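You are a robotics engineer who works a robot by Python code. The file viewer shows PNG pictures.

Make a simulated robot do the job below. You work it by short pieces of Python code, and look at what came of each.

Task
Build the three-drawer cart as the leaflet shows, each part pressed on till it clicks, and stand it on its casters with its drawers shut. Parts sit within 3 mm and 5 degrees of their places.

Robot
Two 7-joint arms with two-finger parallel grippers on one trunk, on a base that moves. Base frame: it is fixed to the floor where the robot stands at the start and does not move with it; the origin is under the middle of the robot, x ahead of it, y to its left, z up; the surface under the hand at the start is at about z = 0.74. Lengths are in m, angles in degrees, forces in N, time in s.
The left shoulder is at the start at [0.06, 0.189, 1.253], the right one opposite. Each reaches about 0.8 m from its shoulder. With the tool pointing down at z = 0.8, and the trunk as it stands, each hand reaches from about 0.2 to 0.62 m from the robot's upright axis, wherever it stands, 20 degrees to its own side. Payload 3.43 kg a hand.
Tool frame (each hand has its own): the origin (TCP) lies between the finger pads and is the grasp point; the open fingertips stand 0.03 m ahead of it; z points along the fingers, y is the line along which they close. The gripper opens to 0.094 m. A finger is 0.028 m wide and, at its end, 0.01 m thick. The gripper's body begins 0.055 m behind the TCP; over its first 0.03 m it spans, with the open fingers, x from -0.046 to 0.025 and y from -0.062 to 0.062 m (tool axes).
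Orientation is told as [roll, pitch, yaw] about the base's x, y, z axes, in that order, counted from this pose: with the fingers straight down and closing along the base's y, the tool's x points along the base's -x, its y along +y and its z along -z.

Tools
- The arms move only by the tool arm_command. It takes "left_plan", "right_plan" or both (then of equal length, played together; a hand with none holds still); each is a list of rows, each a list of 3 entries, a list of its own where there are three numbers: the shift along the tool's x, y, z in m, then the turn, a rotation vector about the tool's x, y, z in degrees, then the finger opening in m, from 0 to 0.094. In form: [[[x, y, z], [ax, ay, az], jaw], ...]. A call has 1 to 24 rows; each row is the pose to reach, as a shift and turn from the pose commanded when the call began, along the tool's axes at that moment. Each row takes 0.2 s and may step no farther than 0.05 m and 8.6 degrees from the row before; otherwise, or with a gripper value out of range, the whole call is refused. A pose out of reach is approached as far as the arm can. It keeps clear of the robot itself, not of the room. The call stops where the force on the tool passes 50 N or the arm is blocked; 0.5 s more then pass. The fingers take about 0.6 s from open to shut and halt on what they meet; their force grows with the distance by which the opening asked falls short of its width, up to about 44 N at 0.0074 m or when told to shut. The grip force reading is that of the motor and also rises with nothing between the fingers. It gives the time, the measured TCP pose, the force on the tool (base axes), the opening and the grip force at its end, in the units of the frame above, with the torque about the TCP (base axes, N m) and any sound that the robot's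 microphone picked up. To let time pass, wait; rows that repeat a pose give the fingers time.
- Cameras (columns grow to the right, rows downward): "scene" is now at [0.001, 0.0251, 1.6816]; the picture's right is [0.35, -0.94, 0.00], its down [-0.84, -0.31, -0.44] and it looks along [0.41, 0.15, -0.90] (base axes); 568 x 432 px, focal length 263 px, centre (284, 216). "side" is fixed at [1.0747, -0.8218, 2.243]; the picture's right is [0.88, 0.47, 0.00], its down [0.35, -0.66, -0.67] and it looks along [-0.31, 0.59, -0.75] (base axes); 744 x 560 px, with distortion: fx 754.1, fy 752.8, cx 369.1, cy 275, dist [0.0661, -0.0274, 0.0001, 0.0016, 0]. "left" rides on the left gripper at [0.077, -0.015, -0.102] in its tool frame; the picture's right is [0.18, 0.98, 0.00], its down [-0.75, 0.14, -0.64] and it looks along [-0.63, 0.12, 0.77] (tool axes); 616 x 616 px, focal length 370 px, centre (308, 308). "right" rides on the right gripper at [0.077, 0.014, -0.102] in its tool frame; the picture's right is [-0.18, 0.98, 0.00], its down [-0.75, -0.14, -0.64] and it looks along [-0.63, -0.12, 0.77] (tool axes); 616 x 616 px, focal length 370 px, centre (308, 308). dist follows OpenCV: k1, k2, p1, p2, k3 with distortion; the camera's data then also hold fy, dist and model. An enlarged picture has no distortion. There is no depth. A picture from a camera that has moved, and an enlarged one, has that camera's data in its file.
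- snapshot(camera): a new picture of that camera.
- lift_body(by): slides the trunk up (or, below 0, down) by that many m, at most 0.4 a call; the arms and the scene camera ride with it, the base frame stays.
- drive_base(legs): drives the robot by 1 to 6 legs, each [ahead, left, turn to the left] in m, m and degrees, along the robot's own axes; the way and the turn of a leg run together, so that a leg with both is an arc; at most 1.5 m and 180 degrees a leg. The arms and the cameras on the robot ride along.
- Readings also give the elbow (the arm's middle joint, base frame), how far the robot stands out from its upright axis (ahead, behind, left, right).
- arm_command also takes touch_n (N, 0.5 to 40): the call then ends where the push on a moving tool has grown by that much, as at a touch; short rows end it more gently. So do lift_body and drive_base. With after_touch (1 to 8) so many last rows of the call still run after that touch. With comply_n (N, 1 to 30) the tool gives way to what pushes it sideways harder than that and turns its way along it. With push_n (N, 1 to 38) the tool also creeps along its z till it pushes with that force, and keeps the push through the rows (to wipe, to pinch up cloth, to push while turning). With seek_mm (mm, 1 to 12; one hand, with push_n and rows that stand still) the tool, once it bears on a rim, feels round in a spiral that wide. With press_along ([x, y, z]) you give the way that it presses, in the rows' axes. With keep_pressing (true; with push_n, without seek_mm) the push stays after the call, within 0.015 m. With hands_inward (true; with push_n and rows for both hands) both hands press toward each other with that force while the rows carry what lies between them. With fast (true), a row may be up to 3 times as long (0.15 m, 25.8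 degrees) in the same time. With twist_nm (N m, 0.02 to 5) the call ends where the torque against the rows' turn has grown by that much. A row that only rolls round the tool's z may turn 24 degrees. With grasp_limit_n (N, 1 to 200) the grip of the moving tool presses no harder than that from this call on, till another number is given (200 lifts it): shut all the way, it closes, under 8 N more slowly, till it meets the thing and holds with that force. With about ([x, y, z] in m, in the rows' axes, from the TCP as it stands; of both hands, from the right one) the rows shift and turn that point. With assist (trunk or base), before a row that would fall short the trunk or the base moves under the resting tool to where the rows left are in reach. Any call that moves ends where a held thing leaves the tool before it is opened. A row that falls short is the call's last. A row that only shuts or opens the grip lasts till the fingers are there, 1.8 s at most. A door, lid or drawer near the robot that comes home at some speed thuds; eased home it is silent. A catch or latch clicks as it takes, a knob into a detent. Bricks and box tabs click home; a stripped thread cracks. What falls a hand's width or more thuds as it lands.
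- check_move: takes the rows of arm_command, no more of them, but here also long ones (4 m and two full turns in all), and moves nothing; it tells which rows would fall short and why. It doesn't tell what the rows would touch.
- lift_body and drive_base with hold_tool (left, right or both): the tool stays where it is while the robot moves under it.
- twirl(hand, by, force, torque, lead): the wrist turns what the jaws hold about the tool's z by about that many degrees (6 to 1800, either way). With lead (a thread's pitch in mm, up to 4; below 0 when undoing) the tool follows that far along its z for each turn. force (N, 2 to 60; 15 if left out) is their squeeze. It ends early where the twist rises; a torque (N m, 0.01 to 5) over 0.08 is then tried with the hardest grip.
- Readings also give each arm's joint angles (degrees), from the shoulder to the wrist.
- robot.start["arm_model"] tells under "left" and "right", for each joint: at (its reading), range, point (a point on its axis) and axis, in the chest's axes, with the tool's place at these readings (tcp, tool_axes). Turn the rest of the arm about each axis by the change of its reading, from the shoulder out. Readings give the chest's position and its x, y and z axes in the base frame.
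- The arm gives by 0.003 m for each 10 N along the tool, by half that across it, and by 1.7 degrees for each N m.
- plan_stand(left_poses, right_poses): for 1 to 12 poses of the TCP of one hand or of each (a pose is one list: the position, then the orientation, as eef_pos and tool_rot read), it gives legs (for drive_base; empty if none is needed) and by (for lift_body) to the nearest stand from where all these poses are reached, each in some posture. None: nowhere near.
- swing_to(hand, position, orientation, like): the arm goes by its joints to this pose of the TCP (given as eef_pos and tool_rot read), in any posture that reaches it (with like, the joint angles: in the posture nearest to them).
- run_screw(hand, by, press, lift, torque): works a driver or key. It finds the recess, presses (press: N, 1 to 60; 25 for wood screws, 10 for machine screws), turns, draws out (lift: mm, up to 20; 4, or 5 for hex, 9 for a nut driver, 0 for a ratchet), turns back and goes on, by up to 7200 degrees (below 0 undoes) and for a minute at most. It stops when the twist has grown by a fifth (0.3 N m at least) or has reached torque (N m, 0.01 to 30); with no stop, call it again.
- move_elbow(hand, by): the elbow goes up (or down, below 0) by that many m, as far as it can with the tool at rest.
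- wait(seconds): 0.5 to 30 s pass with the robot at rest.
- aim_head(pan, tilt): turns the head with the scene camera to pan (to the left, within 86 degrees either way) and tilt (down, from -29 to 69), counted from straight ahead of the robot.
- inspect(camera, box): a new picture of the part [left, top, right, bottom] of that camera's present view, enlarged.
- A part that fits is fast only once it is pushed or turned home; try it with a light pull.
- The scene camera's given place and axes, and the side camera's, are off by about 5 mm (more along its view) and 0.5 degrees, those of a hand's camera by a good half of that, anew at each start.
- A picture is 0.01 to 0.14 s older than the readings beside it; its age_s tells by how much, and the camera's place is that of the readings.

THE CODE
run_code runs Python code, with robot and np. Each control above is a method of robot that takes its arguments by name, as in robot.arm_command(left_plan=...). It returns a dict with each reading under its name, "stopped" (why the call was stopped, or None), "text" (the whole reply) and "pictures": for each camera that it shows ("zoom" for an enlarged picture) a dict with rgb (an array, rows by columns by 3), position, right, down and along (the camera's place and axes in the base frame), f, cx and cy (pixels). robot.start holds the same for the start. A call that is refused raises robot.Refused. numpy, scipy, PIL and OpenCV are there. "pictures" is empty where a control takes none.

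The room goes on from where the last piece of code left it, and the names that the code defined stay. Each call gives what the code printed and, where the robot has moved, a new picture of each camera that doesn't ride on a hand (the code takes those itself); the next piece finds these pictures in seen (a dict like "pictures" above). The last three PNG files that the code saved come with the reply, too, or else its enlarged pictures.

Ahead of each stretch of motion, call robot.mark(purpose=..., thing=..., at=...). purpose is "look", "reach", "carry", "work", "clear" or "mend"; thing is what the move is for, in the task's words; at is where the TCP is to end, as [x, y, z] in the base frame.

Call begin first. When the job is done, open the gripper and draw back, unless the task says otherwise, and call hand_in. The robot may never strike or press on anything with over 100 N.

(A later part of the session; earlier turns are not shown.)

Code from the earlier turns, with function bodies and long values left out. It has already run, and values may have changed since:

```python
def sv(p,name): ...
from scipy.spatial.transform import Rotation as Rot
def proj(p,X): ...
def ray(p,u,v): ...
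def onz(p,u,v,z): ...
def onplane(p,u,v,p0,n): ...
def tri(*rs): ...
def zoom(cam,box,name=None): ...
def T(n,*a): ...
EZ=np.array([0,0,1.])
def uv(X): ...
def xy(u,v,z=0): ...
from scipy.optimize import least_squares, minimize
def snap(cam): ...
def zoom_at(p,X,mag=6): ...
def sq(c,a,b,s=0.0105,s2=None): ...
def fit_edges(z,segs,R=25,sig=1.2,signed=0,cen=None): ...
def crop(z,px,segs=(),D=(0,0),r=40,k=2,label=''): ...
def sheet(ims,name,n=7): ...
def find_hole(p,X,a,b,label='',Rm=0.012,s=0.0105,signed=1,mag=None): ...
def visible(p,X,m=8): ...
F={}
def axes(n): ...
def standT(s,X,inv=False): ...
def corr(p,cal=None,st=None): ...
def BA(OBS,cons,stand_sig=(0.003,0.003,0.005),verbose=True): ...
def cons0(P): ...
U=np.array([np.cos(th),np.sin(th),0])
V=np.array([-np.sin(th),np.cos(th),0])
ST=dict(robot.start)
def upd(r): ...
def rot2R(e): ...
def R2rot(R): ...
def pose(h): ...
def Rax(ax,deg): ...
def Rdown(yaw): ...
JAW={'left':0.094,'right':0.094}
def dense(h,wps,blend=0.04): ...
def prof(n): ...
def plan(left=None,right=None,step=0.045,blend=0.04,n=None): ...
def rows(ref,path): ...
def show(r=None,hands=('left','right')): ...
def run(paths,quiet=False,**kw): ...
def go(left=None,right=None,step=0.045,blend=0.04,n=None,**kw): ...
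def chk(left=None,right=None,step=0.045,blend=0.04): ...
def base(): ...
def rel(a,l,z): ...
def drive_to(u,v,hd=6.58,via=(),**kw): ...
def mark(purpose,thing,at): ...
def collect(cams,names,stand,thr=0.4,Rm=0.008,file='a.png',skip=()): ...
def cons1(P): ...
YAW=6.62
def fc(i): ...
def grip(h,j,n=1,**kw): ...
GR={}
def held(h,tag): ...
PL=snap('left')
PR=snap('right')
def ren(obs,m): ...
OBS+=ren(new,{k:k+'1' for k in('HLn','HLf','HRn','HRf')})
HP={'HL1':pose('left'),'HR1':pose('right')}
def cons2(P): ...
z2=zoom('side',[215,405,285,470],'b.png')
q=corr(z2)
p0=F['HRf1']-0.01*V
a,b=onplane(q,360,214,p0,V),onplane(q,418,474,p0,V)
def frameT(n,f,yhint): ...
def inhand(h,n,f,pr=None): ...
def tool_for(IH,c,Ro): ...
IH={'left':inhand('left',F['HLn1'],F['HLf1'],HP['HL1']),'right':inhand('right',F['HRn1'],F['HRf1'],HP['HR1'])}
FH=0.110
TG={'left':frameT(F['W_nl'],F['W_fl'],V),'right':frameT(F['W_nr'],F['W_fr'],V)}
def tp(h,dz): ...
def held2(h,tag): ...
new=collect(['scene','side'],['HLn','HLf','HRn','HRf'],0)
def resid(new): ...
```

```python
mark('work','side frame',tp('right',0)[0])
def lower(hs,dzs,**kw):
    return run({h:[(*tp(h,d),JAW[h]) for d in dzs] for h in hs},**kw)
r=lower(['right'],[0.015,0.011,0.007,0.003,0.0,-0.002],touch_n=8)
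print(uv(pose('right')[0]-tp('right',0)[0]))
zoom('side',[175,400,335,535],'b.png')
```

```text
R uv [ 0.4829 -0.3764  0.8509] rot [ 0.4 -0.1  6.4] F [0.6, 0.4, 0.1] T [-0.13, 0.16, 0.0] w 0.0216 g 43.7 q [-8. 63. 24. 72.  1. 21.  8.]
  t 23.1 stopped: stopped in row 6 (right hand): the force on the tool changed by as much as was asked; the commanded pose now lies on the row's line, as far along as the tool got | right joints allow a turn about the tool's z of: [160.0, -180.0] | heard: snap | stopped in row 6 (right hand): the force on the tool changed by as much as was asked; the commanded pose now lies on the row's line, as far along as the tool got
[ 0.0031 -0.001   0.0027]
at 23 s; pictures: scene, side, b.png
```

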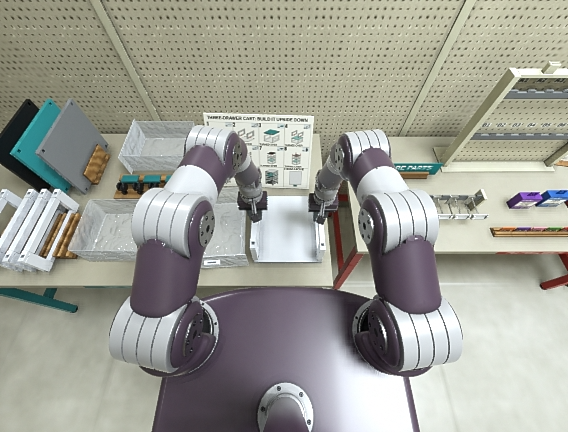

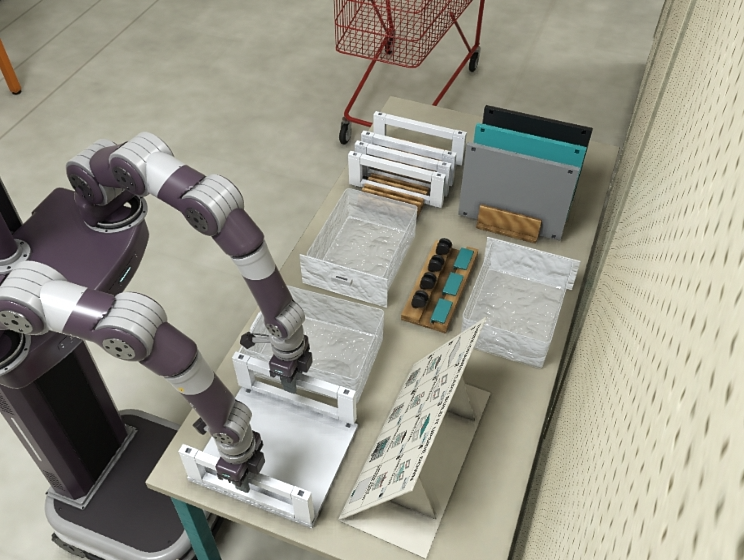

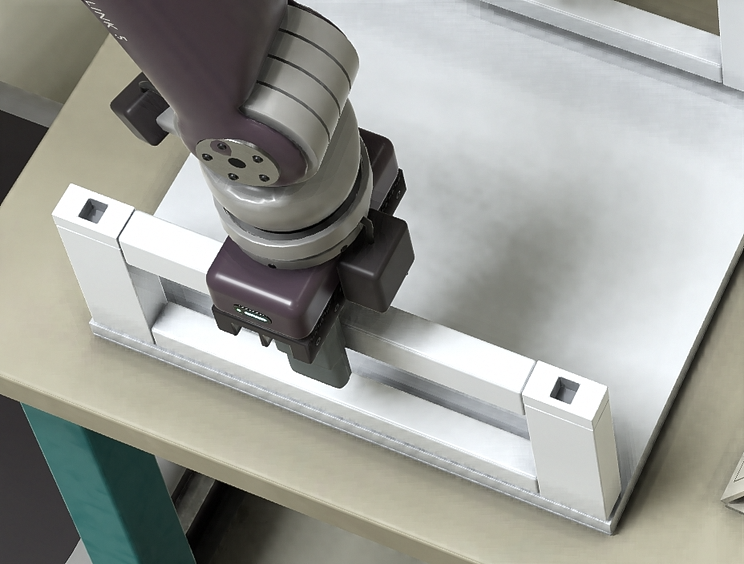

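```python
r=upd(robot.arm_command(right_plan=[[[0,0,0],[0,0,0],0.0]]*4,push_n=22)); show(r,['right'])
print(r['text'])
held2('right','HR')
new=collect(['scene','side'],['HRn','HRf','W_nl','W_fl'],0)
resid(new)
zoom('side',[215,335,375,465],'b.png')
```

```text
R uv [ 0.4826 -0.3765  0.8508] rot [ 0.4 -0.1  6.4] F [-4.6, -2.6, 23.0] T [-0.14, 0.09, -0.01] w 0.0216 g 44.1 q [-8. 64. 24. 71.  1. 21.  8.]
  t 24.1 stopped: None | right joints allow a turn about the tool's z of: [160.0, -180.0]
clock: 24.1
left_eef_pos: [0.49, -0.087, 0.87]
left_tool_rot: [0.1, 0.2, 6.7]
left_force: [0.1, -0.3, -1.2]
left_mean force: [-0.18, 0.16, -0.81]
left_ft_torque: [0.0, 0.01, -0.02]
left_width: 0.0216
left_grasp_force: 44.0
left_joint angles: [-11.1, 59.1, 26.3, 72.1, -0.2, 22.7, 11.2]
left_elbow: [0.357, -0.0773, 1.3122]
right_eef_pos: [0.5226, -0.3187, 0.8508]
right_tool_rot: [0.4, -0.1, 6.4]
right_force: [-4.6, -2.6, 23.0]
right_mean force: [-2.39, -1.44, 15.66]
right_ft_torque: [-0.14, 0.09, -0.01]
right_width: 0.0216
right_grasp_force: 44.1
right_joint angles: [-8.0, 63.8, 23.7, 71.2, 1.0, 21.2, 7.5]
right_elbow: [0.395, -0.35, 1.2973]
right joints allow a turn about the tool's z of: [160.0, -180.0]
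trunk travel left (down, up): [-0.825, 0.165]
robot x, y, heading: [0.0196, -0.2487, 6.4]
stands out: [0.535, 0.238, 0.266, 0.263]
chest position: [0.0205, -0.2489, 1.253]
chest axes: [[0.9932, 0.1163, 0.0002], [-0.1163, 0.9932, -0.0002], [-0.0002, 0.0002, 1.0]]
head pan, tilt: [0.1, 60.0]
HRn scene fk [ 0.3564 -0.376   0.866 ] seen-fk mm [-0.9  0.6]
HRn side fk [ 0.3564 -0.376   0.866 ] seen-fk mm [-0.7  0.6]
HRf side fk [ 0.6064 -0.377   0.8668] seen-fk mm [-0.7  0.3]
W_nl side fk [ 0.3538 -0.1455  0.7539] seen-fk mm [ 2.1 -0.7]
W_fl side fk [ 0.6039 -0.1455  0.7539] seen-fk mm [ 2.1 -0.6]
at 24 s; pictures: scene, side, a.png, b.png
```

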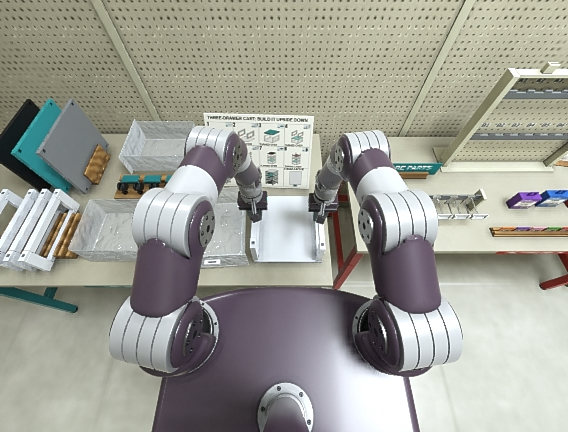

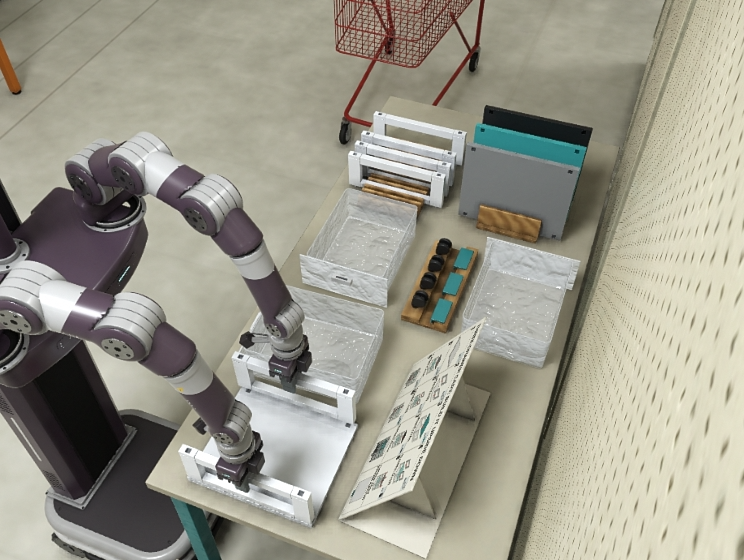

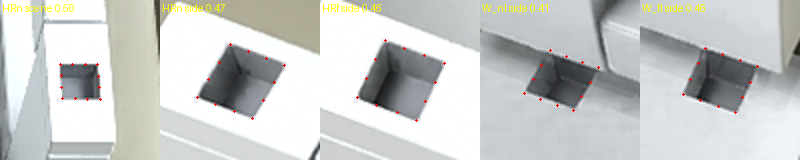

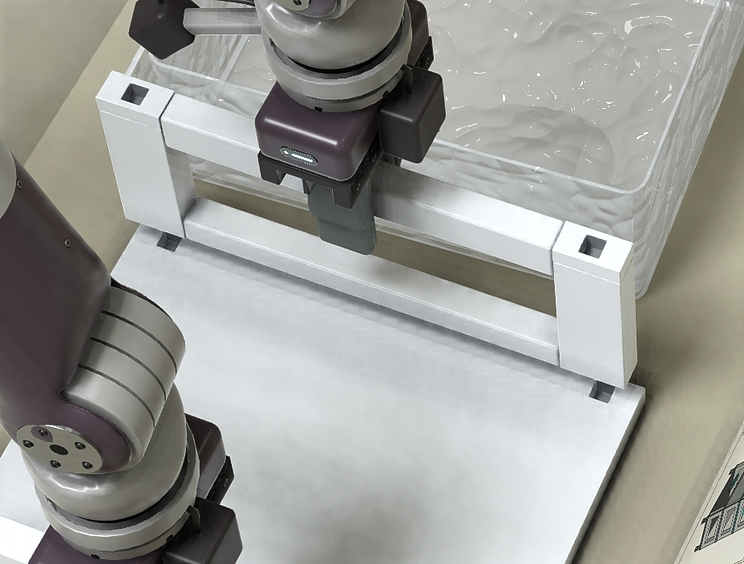

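```python
FH=0.112
sh=xy(0.0021,-0.0007)
TG['left']=frameT(F['W_nl']+sh-0.0007*U,F['W_fl']+sh-0.0007*U,V)
mark('work','side frame',tp('left',0)[0])
r=lower(['left'],[0.015,0.012])
def err(h):
    p,R=pose(h); t,Rt=tp(h,0); e=uv(p-t)*1000; a=uv(Rot.from_matrix(R@Rt.T).as_rotvec())*57.3; print(h,'err mm',np.round(e,1),'deg',np.round(a,2)); return e,a
e,a=err('left')
if np.abs(e[:2]).max()<2:
    r=lower(['left'],[0.008,0.004,0.0,-0.004,-0.007],touch_n=20); err('left')
zoom('side',[215,335,375,465],'b.png')
```

```text
L uv [ 0.4791 -0.1455  0.8634] rot [0.1 0.2 6.7] F [0.0, -0.3, -1.7] T [-0.01, 0.0, -0.04] w 0.0216 g 44.1 q [-12.  61.  26.  70.  -0.  23.  12.]
  t 25.4 stopped: None | left joints allow a turn about the tool's z of: [180.0, -160.0]
left err mm [ 0.5  0.6 12.2] deg [ 0.1  -0.32  0.25]
L uv [ 0.4818 -0.1471  0.853 ] rot [-0.1  0.3  6.3] F [0.8, 3.7, 2.1] T [-0.22, -0.27, 0.08] w 0.0216 g 44.7 q [-11.  63.  26.  69.   0.  23.  11.]
  t 27.1 stopped: stopped in row 5 (left hand): the force on the tool changed by as much as was asked; the commanded pose now lies on the row's line, as far along as the tool got | left joints allow a turn about the tool's z of: [180.0, -160.0] | heard: snap | stopped in row 5 (left hand): the force on the tool changed by as much as was asked; the commanded pose now lies on the row's line, as far along as the tool got
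left err mm [ 3.3 -1.   1.8] deg [-0.1  -0.22 -0.15]
at 27 s; pictures: scene, side, b.png
```

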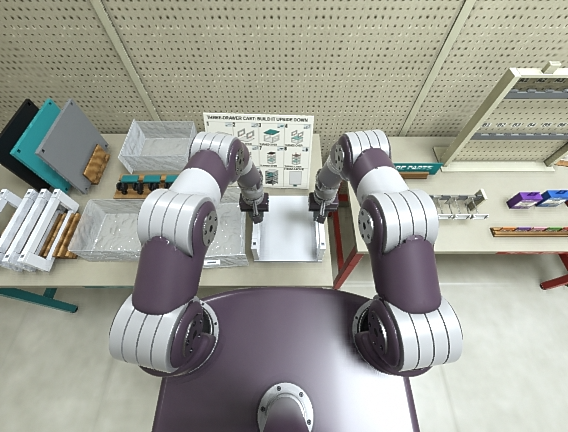

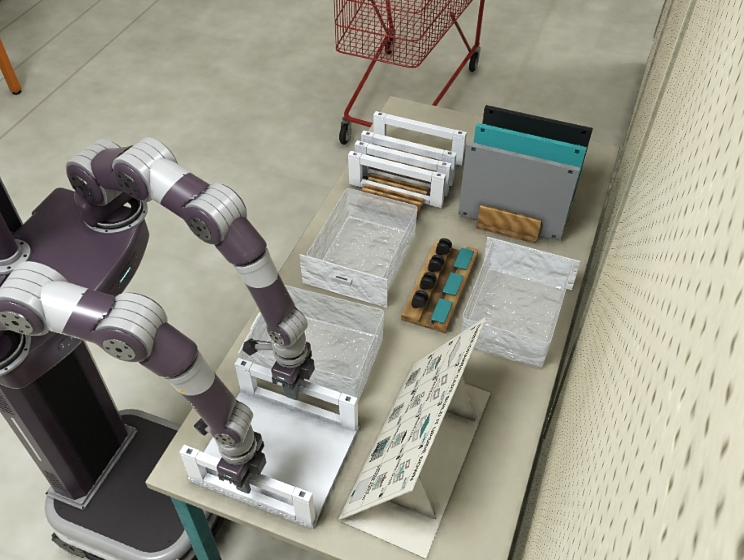

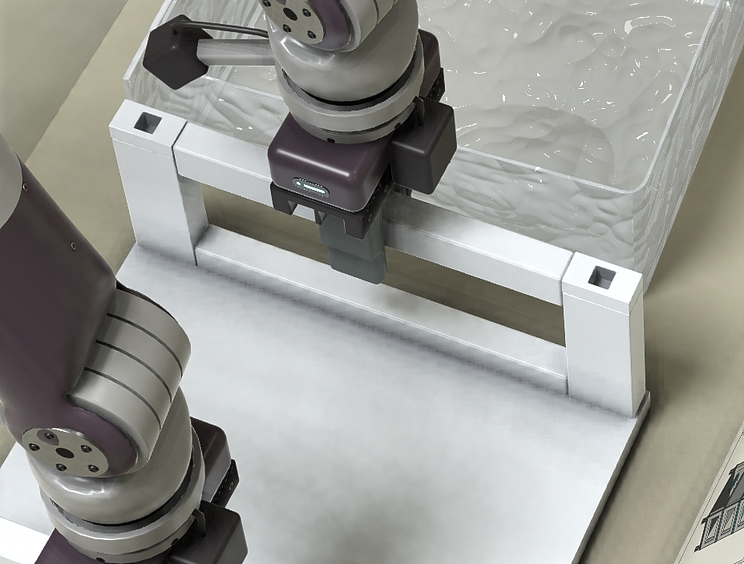

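```python
r=upd(robot.arm_command(left_plan=[[[0,0,0],[0,0,0],0.0]]*3,push_n=22)); show(r,['left']); err('left')
held2('left','HL');held2('right','HR')
mark('clear','side frames',rel(0.38,0.115,1.03))
grip(['left','right'],0.042)
pl,pr=pose('left')[0],pose('right')[0]
go([(pl+0.08*EZ,),(rel(0.38,0.13,1.06),Rdown(YAW))],[(pr+0.08*EZ,),(rel(0.35,-0.13,1.06),Rdown(YAW))],step=0.045,blend=0.03)
new=collect(['left','right','scene','side'],['HLn','HLf','HRn','HRf'],0)
def triang(new,quiet=False):
    out={}
    for n in sorted({o['name'] for o in new}):
        os_=[o for o in new if o['name']==n]
        if len(os_)<2: continue
        X,e=tri(*[ray(corr(o['pic']),*o['px']) for o in os_]); out[n]=X
        if not quiet: print(n,uv(X),[o['cam'] for o in os_],np.round(np.array(e)*1000,1))
    return out
A1=triang(new)
```

```text
L uv [ 0.4813 -0.1475  0.853 ] rot [0.  0.3 6.2] F [0.1, 8.0, 21.1] T [0.18, 0.11, 0.18] w 0.0216 g 43.7 q [-11.  63.  26.  68.   0.  23.  11.]
  t 27.9 stopped: None | left joints allow a turn about the tool's z of: [180.0, -160.0]
left err mm [ 2.7 -1.4  1.8] deg [-0.   -0.22 -0.25]
L uv [ 0.4791 -0.1473  0.8436] rot [0.1 0.9 6.1] F [0.0, 0.5, 0.1] T [-0.02, 0.02, -0.02] w 0.0415 g 0.0 q [-12.  64.  26.  68.   0.  23.  11.]
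R uv [ 0.4839 -0.3758  0.8497] rot [0.2 0.1 6.2] F [-0.3, -0.1, -0.4] T [-0.04, 0.01, -0.01] w 0.042 g 0.0 q [-8. 64. 24. 71.  1. 21.  8.]
  t 29.4 stopped: None | left joints allow a turn about the tool's z of: [180.0, -160.0] | right joints allow a turn about the tool's z of: [160.0, -180.0]
L uv [ 0.3708 -0.1205  1.0604] rot [-0.3 -0.2  6.8] F [-0.7, 0.2, -0.4] T [0.02, -0.01, 0.02] w 0.0415 g 0.2 q [-11.  14.  31. 110.   1.  25.  10.]
R uv [ 0.3401 -0.3814  1.0619] rot [ 0.2 -0.2  6.7] F [0.0, 0.6, 1.2] T [-0.02, -0.01, -0.02] w 0.042 g 0.0 q [-11.  11.  30. 118.   1.  21.  10.]
  t 31.4 stopped: None | left joints allow a turn about the tool's z of: [180.0, -160.0] | right joints allow a turn about the tool's z of: [160.0, -180.0]
HLf [ 0.6086 -0.1479  0.8663] ['scene', 'side'] [0.1 0.1]
HLn [ 0.3586 -0.1471  0.8665] ['left', 'scene', 'side'] [0.6 0.3 0.3]
HRf [ 0.6074 -0.3782  0.8662] ['left', 'scene', 'side'] [0.6 0.3 0.3]
HRn [ 0.3583 -0.3768  0.867 ] ['right', 'scene', 'side'] [0.7 0.6 0.2]
at 31 s; pictures: scene, side, a.png
```

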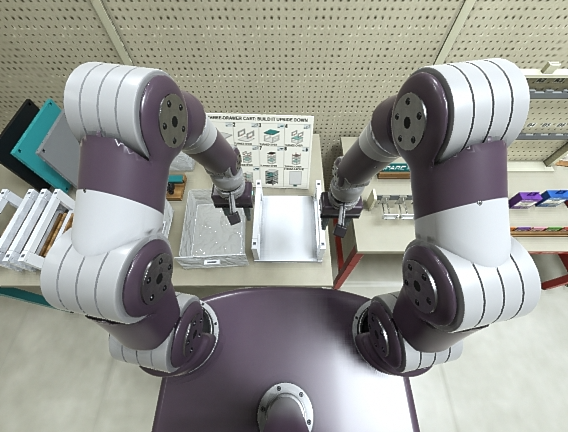

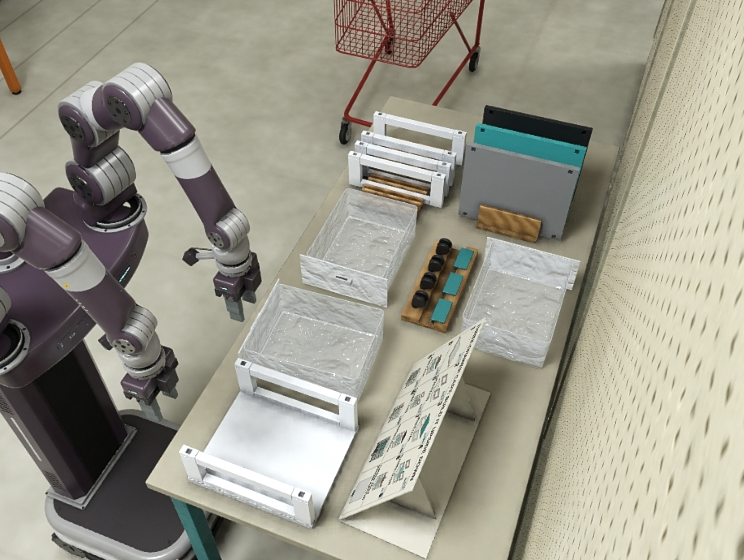

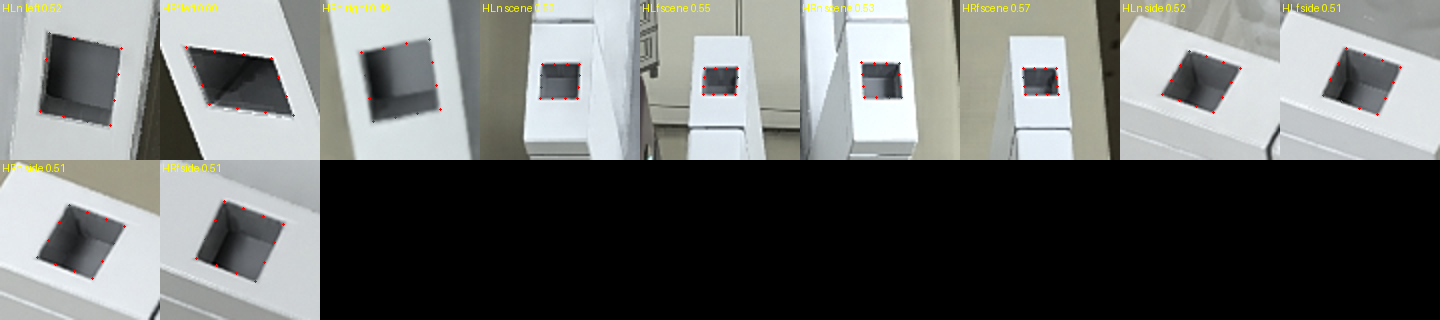

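```python
AM=robot.start['arm_model']
def fk(h,q):
    m=AM[h]; T_R=np.eye(3); T_p=np.zeros(3); pts=[]
    for i in range(7):
        a=np.array(m['axis'][i]); a=a/np.linalg.norm(a); c=np.array(m['point'][i])
        pts.append(T_R@c+T_p)
        Ri=Rot.from_rotvec(a*np.radians(q[i]-m['at'][i])).as_matrix()
        T_p=T_p+T_R@(c-Ri@c); T_R=T_R@Ri
    return T_R@np.array(m['tcp'])+T_p,T_R@np.array(m['tool_axes']).T,np.array(pts)
def chestT(u=None,v=None,hd=6.58,z=None):
    if u is None: return np.array(ST['chest position']),np.array(ST['chest axes']).T
    return xy(u,v,z if z is not None else ST['chest position'][2]),Rax(EZ,hd)
def ik(h,p,R,q0,C=None):
    c,Rc=C or chestT(); pl=Rc.T@(p-c); Rl=Rc.T@R; lim=np.array(AM[h]['range'])
    q0=np.clip(np.array(q0,float),lim[:,0]+.5,lim[:,1]-.5)
    def f(q):
        a,B,_=fk(h,q); return np.r_[(a-pl)*1000,Rot.from_matrix(B.T@Rl).as_rotvec()*300,(q-q0)*0.005,(q[2]-27)*0.01]
    s=least_squares(f,q0,bounds=(lim[:,0],lim[:,1]),max_nfev=60)
    return s.x,float(np.linalg.norm(s.fun[:6]))
for h in('left','right'):
    a,B,_=fk(h,ST[h+'_joint angles']); c,Rc=chestT(); print(c+Rc@a-pose(h)[0],np.degrees(Rot.from_matrix((Rc@B).T@pose(h)[1]).magnitude()))
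def ikpath(h,poses,q0,C=None,pr=True):
    Q=[]
    for w in poses:
        q0,e=ik(h,w[0],w[1],q0,C); Q.append(q0)
        if pr: print(np.round(q0),round(e,1))
    return Q
D1s=zoom('side',[225,270,395,410],'a.png');D1s['cam']='side'
D1h=zoom('scene',[165,180,265,275],'b.png');D1h['cam']='scene'
TILT=25
Rp=Rax(V,-(90-TILT))@Rdown(YAW); print(Rp)
Rh=Rax(U,-90)@Rp; print(Rh, Rax(U,-90)@(-V))
g=xy(0.6365+0.022,0.6884,0.935)
C=chestT(-0.02,0.54)
print('pick');Q=ikpath('left',[(xy(0.5,0.688,1.02),Rp),(g,Rp),(g+0.2*EZ,Rp),(g+0.22*EZ-0.08*U,Rax(U,-45)@Rp),(g+0.2*EZ-0.17*U,Rh)],ST['left_joint angles'],C)
C=chestT(-0.12,-0.262)
print('place');ikpath('left',[(xy(0.361,-0.205,z),Rh) for z in(1.1,1.0,0.873)],Q[-1],C)
print('press');ikpath('right',[(xy(0.475,-0.27,0.91),Rax(V,-15)@Rdown(YAW))],ST['right_joint angles'],C);
```

```text
[-0.0013 -0.0029  0.001 ] 0.2424762835267474
[-0.     -0.0016  0.0004] 0.23618827981672363
[[-0.4198 -0.1149  0.9003]
 [-0.0491  0.9934  0.1039]
 [-0.9063 -0.0006 -0.4226]]
[[-0.316  -0.0002  0.9488]
 [-0.9488 -0.0007 -0.316 ]
 [ 0.0007 -1.      0.    ]] [0. 0. 1.]
pick
[ -8.  41.  36. 109.   8. -70.   1.] 0.0
[ -5.  71.  23.  65.   7. -44.  -2.] 0.0
[ -5.  37.  25.  83.   9. -30.  -5.] 0.0
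[  4.  28.  27. 104. -26. -53.  58.] 0.0
[ 10.  37.  31. 117. -35. -94.  87.] 0.0
place
[ -10.   46.   30.  119.  -15. -105.   86.] 0.0
[ -10.   67.   28.  105.  -15. -110.   85.] 0.0
[ -10.   92.   26.   78.  -15. -106.   86.] 0.0
press
[-21.  68.  20.  49. -11.  29.  30.] 0.0
at 31 s; pictures: a.png, b.png
```

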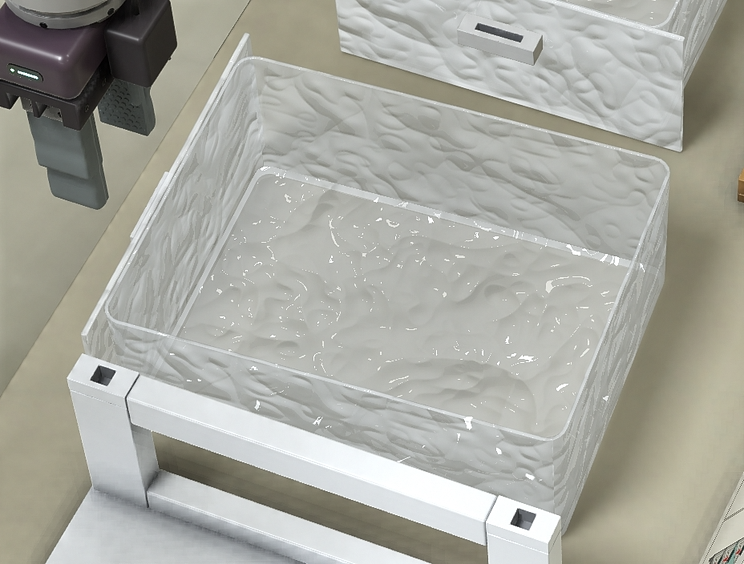

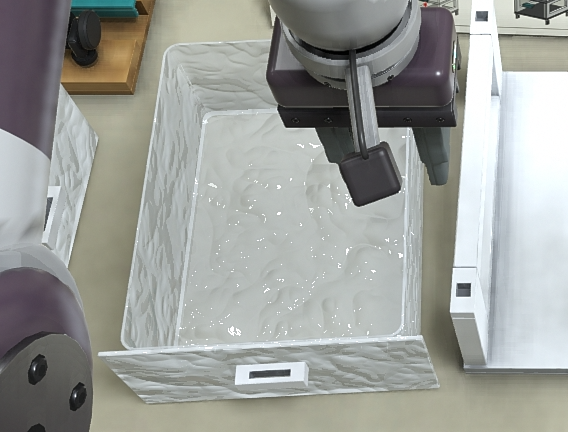

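```python
def T2(n,*a):
    X,e=tri(*[ray(corr(a[i]),*a[i+1]) for i in range(0,len(a),2)]); print(n,uv(X),np.round(np.array(e)*1000,1)); return X
d1a=T2('D1 front top +v',D1s,(247,34),D1h,(99,353))
d1b=T2('D1 front top -v',D1s,(83,334),D1h,(422,336))
print(np.linalg.norm(d1a-d1b))
for px in [(146,403),(440,387)]: print(uv(onz(corr(D1h),*px,0.741)))
for px in [(236,365),(304,362),(238,384),(305,380),(249,370),(291,369),(249,378),(291,376)]: print(uv(onz(corr(D1h),*px,0.805)))
for u0 in(-0.15,-0.18):
    C=chestT(u0,-0.262)
    print('place',u0);ikpath('left',[(xy(0.361,-0.205,z),Rh) for z in(1.1,1.0,0.873)],Q[-1],C)
    print('press');ikpath('right',[(xy(0.475,-0.27,0.91),Rax(V,-20)@Rdown(YAW))],ST['right_joint angles'],C);
```

```text
D1 front top +v [0.3153 0.1192 0.8507] [0.3 0.3]
D1 front top -v [ 0.3284 -0.1166  0.8514] [0.4 0.4]
0.23613827937088389
[0.3139 0.1211 0.741 ]
[ 0.3276 -0.1167  0.741 ]
[0.323  0.0324 0.805 ]
[ 0.3255 -0.0196  0.805 ]
[0.3078 0.0285 0.805 ]
[ 0.311  -0.0222  0.805 ]
[0.319  0.0218 0.805 ]
[ 0.3198 -0.0103  0.805 ]
[0.3126 0.0209 0.805 ]
[ 0.3142 -0.0111  0.805 ]
place -0.15
[ -9.  46.  29. 114. -16. -98.  88.] 0.0
[  -9.   67.   28.  100.  -16. -103.   86.] 0.0
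[  -9.   92.   25.   73.  -16. -100.   87.] 0.0
press
[-20.  72.  19.  43. -15.  28.  32.] 0.0
place -0.18
[ -8.  47.  28. 108. -17. -93.  89.] 0.0
[ -8.  66.  27.  94. -17. -97.  88.] 0.0
[ -8.  92.  25.  67. -17. -94.  89.] 0.0
press
[-19.  83.  11.  30. -11.  37.  27.] 0.0
at 31 s; pictures: none, as the robot has not moved
```

```python
for n,X in A1.items(): F['A1'+n[1:]]=X
TILT=25
zT=Rp[:,2]
g=xy(0.6365+0.022,0.6884,0.935)
mark('reach','teal shelf',g)
drive_to(-0.02,0.55)
pre=g-0.10*zT
chk([(pre+0.05*EZ-0.03*U,Rp,0.045),(pre,)])
go([(pre+0.05*EZ-0.03*U,Rp,0.045),(pre,)])
PL=snap('left');sv(PL,'b.png')
new=collect(['left','right','scene','side'],[n for n in F if n[0] in 'GTK'],0)
resid2=lambda new:[print(o['name'],o['cam'],np.round(uv(onplane(corr(o['pic']),*o['px'],F[o['name']],corr(o['pic'])['along'])-F[o['name']])*1000,1)) for o in new]
resid2(new);
```

```text
legs [[-0.012  0.799  0.18 ]] -> base uv [-0.0237  0.5707  0.    ] 6.7
L uv [0.3529 0.6997 1.0603] rot [-0.2 -0.1  7. ] F [0.6, -1.0, -0.2] T [0.02, 0.01, 0.02] w 0.0415 g 0.0 q [-11.  14.  31. 110.   1.  25.  10.]
R uv [0.3246 0.4389 1.06  ] rot [ 0.5 -0.1  6.9] F [-0.3, -1.2, 0.0] T [0.01, 0.03, 0.03] w 0.042 g 0.0 q [-11.  11.  30. 118.   1.  21.  10.]
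  t 35.9 stopped: None | 
12 rows: every row is in reach
L uv [0.5673 0.6879 0.9762] rot [ -0.1 -64.9   6.7] F [0.2, -0.4, 0.0] T [-0.01, -0.02, -0.03] w 0.0444 g 0.1 q [ -12.   28.   85.   42. -164.   41.  173.]
  t 39.7 stopped: None | left joints allow a turn about the tool's z of: [340.0, 0.0]
K_tf left [ 0.1  1.5 -1.2]
K_tn scene [-0.7 -0.1 -0.4]
K_tf scene [-0.8  0.  -0.5]
G_tn side [-0. -0.  0.]
G_tf side [-0.1 -0.   0. ]
G_bn side [-0.1 -0.1 -0.1]
G_bf side [ 0. -0. -0.]
T_tn side [-0.  0.  0.]
T_tf side [-0.1  0.   0. ]
K_tn side [ 0.  -0.2 -0.1]
K_tf side [-0. -0. -0.]
at 40 s; pictures: scene, side, b.png, a.png
```

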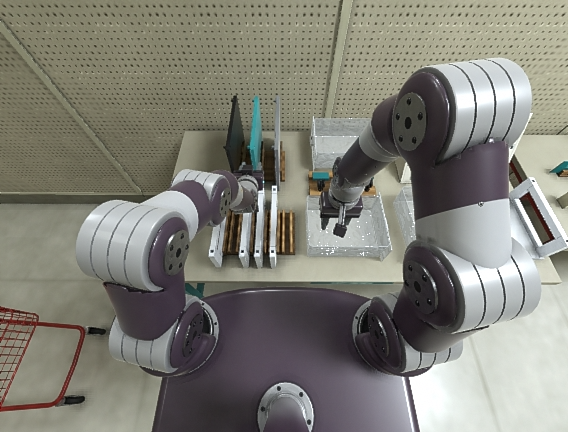

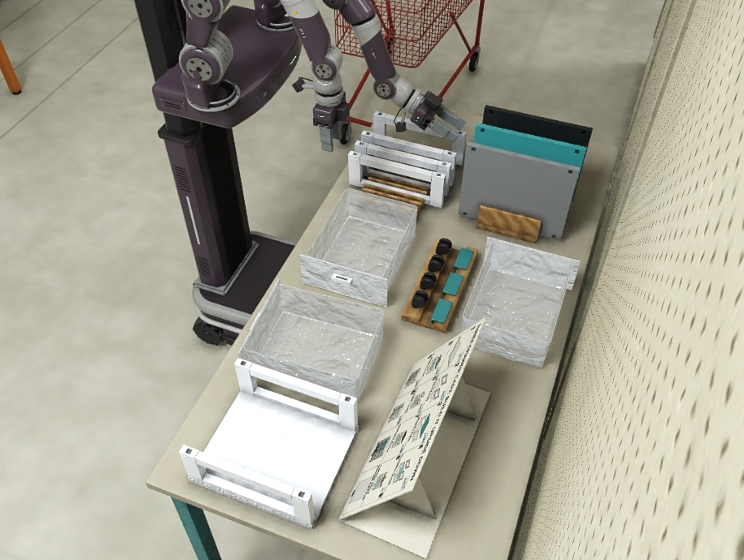

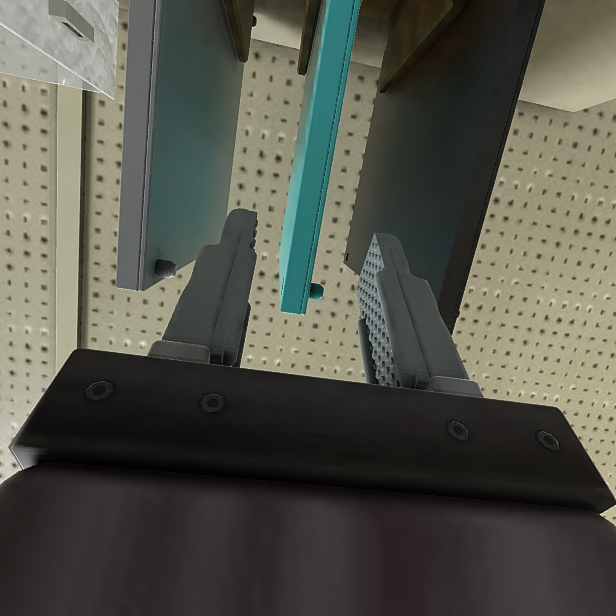

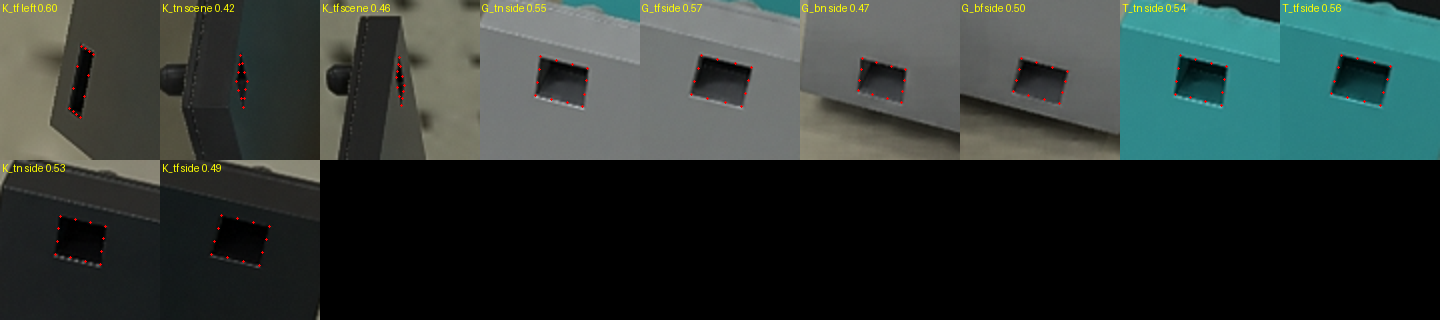

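```python
TOOLPTS=np.array([[x,y,0.03] for x in(-.014,.014) for y in(-.035,.035)]+[[x,y,-0.055] for x in(-.046,.025) for y in(-.062,.062)]+[[0.105,y,-0.11] for y in(-.035,.035)])
def simswing(h,q0,q1,n=11,C=None):
    c,Rc=C or chestT()
    for t in np.linspace(0,1,n):
        q=np.array(q0)*(1-t)+np.array(q1)*t; a,B,pts=fk(h,q); p=c+Rc@a; R=Rc@B
        X=np.array([uv(p+R@k) for k in TOOLPTS]); print(round(t,1),uv(p),'max u %.3f min z %.3f v %.2f..%.2f'%(X[:,0].max(),X[:,2].min(),X[:,1].min(),X[:,1].max()))
q0=np.array(ST['left_joint angles'])
for tgt in [pre,pre-0.05*zT]:
    q1,e=ik('left',tgt,Rp,[-8,50,27,90,8,-60,0]); print(np.round(q1),e); simswing('left',q0,q1)
```

```text
[-11.  55.  28.  92.  12. -60.  -1.] 5.509863684284867e-05
0.0 [0.5672 0.6858 0.9778] max u 0.600 min z 0.929 v 0.62..0.75
0.1 [0.5424 0.7128 0.9353] max u 0.577 min z 0.902 v 0.64..0.77
0.2 [0.5076 0.7187 0.9   ] max u 0.539 min z 0.862 v 0.65..0.77
0.3 [0.4736 0.7044 0.8763] max u 0.499 min z 0.840 v 0.64..0.76
0.4 [0.4504 0.6756 0.866 ] max u 0.481 min z 0.832 v 0.62..0.74
0.5 [0.4443 0.6416 0.8686] max u 0.479 min z 0.830 v 0.59..0.71
0.6 [0.4569 0.6131 0.8817] max u 0.490 min z 0.839 v 0.57..0.69
0.7 [0.4846 0.5998 0.9019] max u 0.516 min z 0.858 v 0.55..0.68
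0.8 [0.5191 0.6078 0.9259] max u 0.555 min z 0.884 v 0.56..0.69
0.9 [0.5503 0.6387 0.9513] max u 0.587 min z 0.916 v 0.59..0.72
1.0 [0.5679 0.6884 0.9773] max u 0.601 min z 0.929 v 0.63..0.75
[-13.  49.  29. 104.  13. -67.   1.] 0.00013908522623750234
0.0 [0.5672 0.6858 0.9778] max u 0.600 min z 0.929 v 0.62..0.75
0.1 [0.5355 0.7116 0.9317] max u 0.570 min z 0.898 v 0.64..0.77
0.2 [0.4926 0.7154 0.8955] max u 0.523 min z 0.858 v 0.64..0.77
0.3 [0.4507 0.6982 0.8734] max u 0.475 min z 0.838 v 0.63..0.76
0.4 [0.421  0.6664 0.8668] max u 0.456 min z 0.832 v 0.61..0.73
0.5 [0.4104 0.6303 0.8739] max u 0.449 min z 0.834 v 0.58..0.70
0.6 [0.4206 0.6012 0.891 ] max u 0.456 min z 0.847 v 0.56..0.68
0.7 [0.4468 0.5892 0.9143] max u 0.477 min z 0.869 v 0.54..0.67
0.8 [0.48   0.6003 0.9405] max u 0.515 min z 0.897 v 0.55..0.69
0.9 [0.5087 0.6351 0.9683] max u 0.545 min z 0.932 v 0.59..0.71
1.0 [0.5226 0.6884 0.9984] max u 0.556 min z 0.950 v 0.63..0.75
at 40 s; pictures: none, as the robot has not moved
```

```python
def simmin(h,q0,q1,C=None):
    c,Rc=C or chestT(); mu=-9;mz=9;tz=9
    for t in np.linspace(0,1,21):
        q=np.array(q0)*(1-t)+np.array(q1)*t; a,B,pts=fk(h,q); p=c+Rc@a; R=Rc@B
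        X=np.array([uv(p+R@k) for k in TOOLPTS]); mu=max(mu,X[:,0].max()); mz=min(mz,X[:,2].min()); tz=min(tz,p[2])
    return round(mu,3),round(mz,3),round(tz,3)
for u_,z_,tl in [(0.5,1.1,25),(0.5,1.1,45),(0.5,1.06,45),(0.52,1.06,50),(0.55,1.1,40),(0.5,1.14,45),(0.5,1.04,55)]:
    R_=Rax(V,-(90-tl))@Rdown(YAW)
    q1,e=ik('left',xy(u_,0.688,z_),R_,[-8,50,27,90,8,-60,0]); print(u_,z_,tl,np.round(q1),simmin('left',q0,q1))
```

```text
0.5 1.1 25 [-14.  28.  28. 119.  14. -60.  -1.] (np.float64(0.6), np.float64(0.873), np.float64(0.908))
0.5 1.1 45 [-12.  21.  25. 113.  20. -25. -10.] (np.float64(0.6), np.float64(0.911), np.float64(0.951))
0.5 1.06 45 [-12.  28.  26. 112.  17. -31.  -6.] (np.float64(0.6), np.float64(0.891), np.float64(0.93))
0.52 1.06 50 [-11.  29.  24. 105.  21. -19. -12.] (np.float64(0.6), np.float64(0.902), np.float64(0.943))
0.55 1.1 40 [-11.  27.  25. 104.  19. -26. -10.] (np.float64(0.6), np.float64(0.908), np.float64(0.947))
0.5 1.14 45 [-12.  15.  23. 114.  28. -18. -18.] (np.float64(0.6), np.float64(0.929), np.float64(0.969))
0.5 1.04 55 [-12.  31.  24. 106.  23. -17. -13.] (np.float64(0.6), np.float64(0.898), np.float64(0.938))
at 40 s; pictures: none, as the robot has not moved
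```

```python
q=corr(PL)
for px in [(281,312),(305,314)]: print('teal top near corner',uv(onplane(q,*px,xy(0.6365,0,0),U)))
R_=Rax(V,-45)@Rdown(YAW); tgt=xy(0.5,0.688,1.1)
q1,e=ik('left',tgt,R_,[-8,50,27,90,8,-60,0])
def swing(h,p,R,like):
    r=upd(robot.swing_to(hand=h,position=[float(x) for x in p],orientation=[float(x) for x in R2rot(R)],like=[float(x) for x in like])); show(r,[h]); return r
mark('mend','teal shelf',tgt)
swing('left',tgt,R_,q1)
mark('reach','teal shelf',g)
if abs(ST['left_joint angles'][4])<60:
    go([(g-0.085*zT,Rp,0.045),(g-0.065*zT,)],step=0.04)
PL=snap('left');sv(PL,'b.png')
```

```text
teal top near corner [0.6365 0.6821 1.0021]
teal top near corner [0.6365 0.6953 1.0013]
L uv [0.5004 0.6883 1.0996] rot [ -0.4 -44.9   6.7] F [-0.1, 0.2, 0.9] T [0.0, 0.04, -0.02] w 0.0444 g 0.1 q [ -13.  -10.   77.   76. -129.   11.  139.]
  t 43.8 stopped: None |
at 44 s; pictures: scene, side, b.png
```

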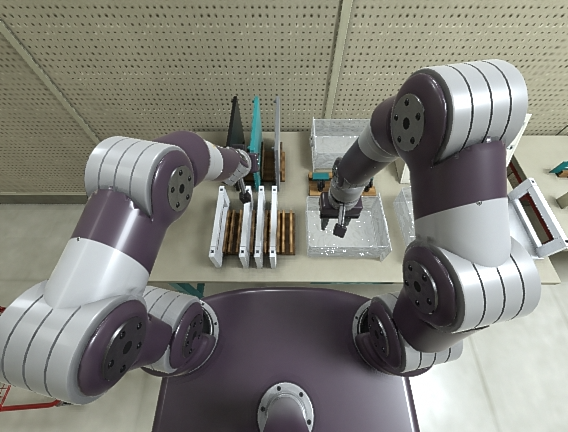

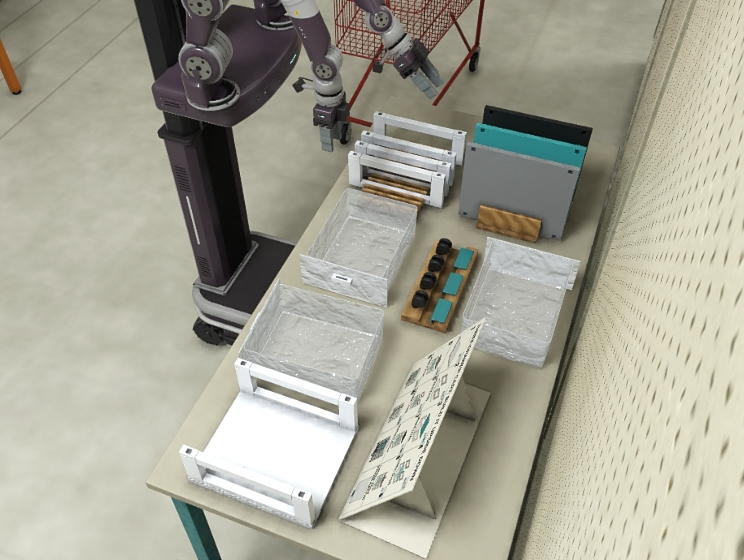

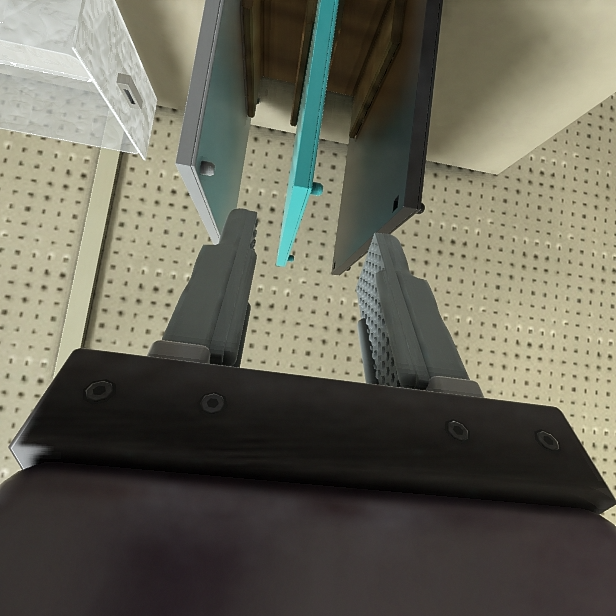

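```python
q0=np.array(ST['left_joint angles'])
for u_,z_,tl in [(0.5,1.1,45),(0.53,1.06,35),(0.55,1.03,30),(0.56,1.0,25)]:
    R_=Rax(V,-(90-tl))@Rdown(YAW)
    q1,e=ik('left',xy(u_,0.688,z_),R_,[-8,50,27,90,8,-60,0]); print(u_,z_,tl,np.round(q1),simmin('left',q0,q1))
r=chk([(g-0.085*zT,Rp,0.045),(g,),(g+0.2*EZ,Rp),(g+0.2*EZ-0.1*U,Rh)])
print(r.keys())
```

```text
0.5 1.1 45 [-13.  22.  25. 113.  20. -25. -10.] (np.float64(0.531), np.float64(1.038), np.float64(1.075))
0.53 1.06 35 [-12.  33.  27. 108.  14. -43.  -3.] (np.float64(0.563), np.float64(1.008), np.float64(1.05))
0.55 1.03 30 [-12.  42.  27. 102.  13. -51.  -2.] (np.float64(0.583), np.float64(0.991), np.float64(1.03))
0.56 1.0 25 [-12.  50.  28.  96.  12. -60.  -1.] (np.float64(0.593), np.float64(0.951), np.float64(1.0))
24 rows: left hand would fall short: row 13, 14, 15, 16, 17, 18, 19, 20, 21, 22, 23, 24 (row 13: joint 3, 7 at its end (1 is at the shoulder); short by 0.005 m and 4.0 degrees; another posture of the arm reaches the last pose; with assist the robot looks for a place from which the rows are in reach)
dict_keys(['stopped', 'text', 'left hand would fall short', 'pictures'])
at 44 s; pictures: scene, side
```

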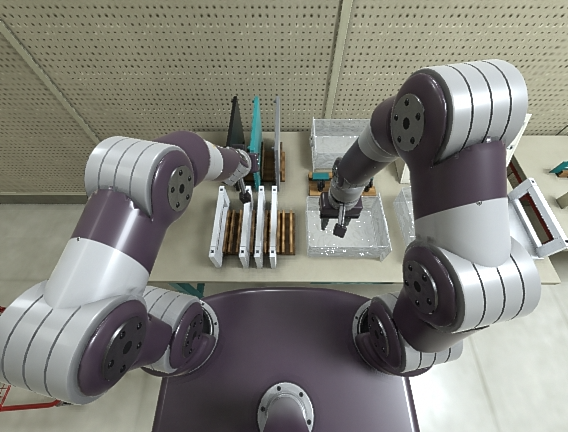

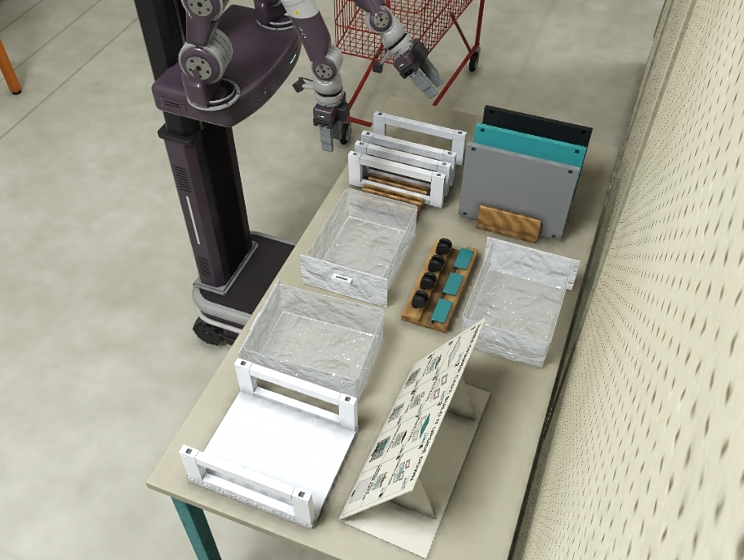

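```python
tgt=xy(0.55,0.688,1.0); q1,e=ik('left',tgt,Rp,[-8,50,27,90,8,-60,0]); print(q1,simmin('left',q0,q1))
mark('mend','teal shelf',tgt)
swing('left',tgt,Rp,q1)
r=chk([(g-0.085*zT,Rp,0.045),(g,),(g+0.2*EZ,Rp),(g+0.2*EZ-0.1*U,Rh)])
```

```text
[-12.2135  49.8522  28.1645  98.5047  12.168  -61.6287  -0.6561] (np.float64(0.583), np.float64(0.951), np.float64(1.0))
L uv [0.5486 0.6886 1.0001] rot [ -0.2 -65.    7. ] F [-0.2, 0.4, 0.8] T [0.01, -0.02, -0.01] w 0.0444 g 0.0 q [-12.  18.  95.  40.  18. -39.  -8.]
  t 47.1 stopped: None | 
21 rows: every row is in reach
at 47 s; pictures: scene, side
```

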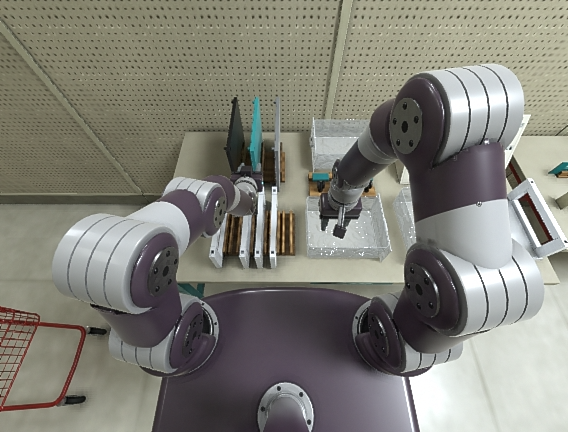

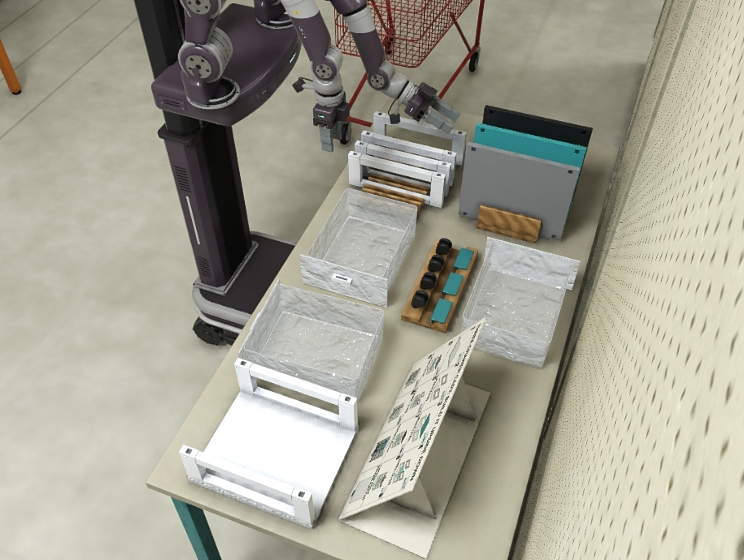

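```python
g=xy(0.6365+0.021,0.6887,0.935)
mark('reach','teal shelf',g)
go([(g-0.07*zT,Rp,0.045),(g,)],step=0.03,blend=0.02)
PL=snap('left');sv(PL,'b.png')
zoom('side',[400,85,530,185],'a.png')
```

```text
L uv [0.6585 0.6889 0.9336] rot [ -0.2 -65.    7. ] F [-0.3, 0.8, 0.6] T [0.03, 0.03, 0.0] w 0.0444 g 0.0 q [-10.  61.  61.  23.  17. -30. -10.]
  t 48.9 stopped: None | left joints allow a turn about the tool's z of: [160.0, -190.0]
at 49 s; pictures: scene, side, b.png, a.png
```

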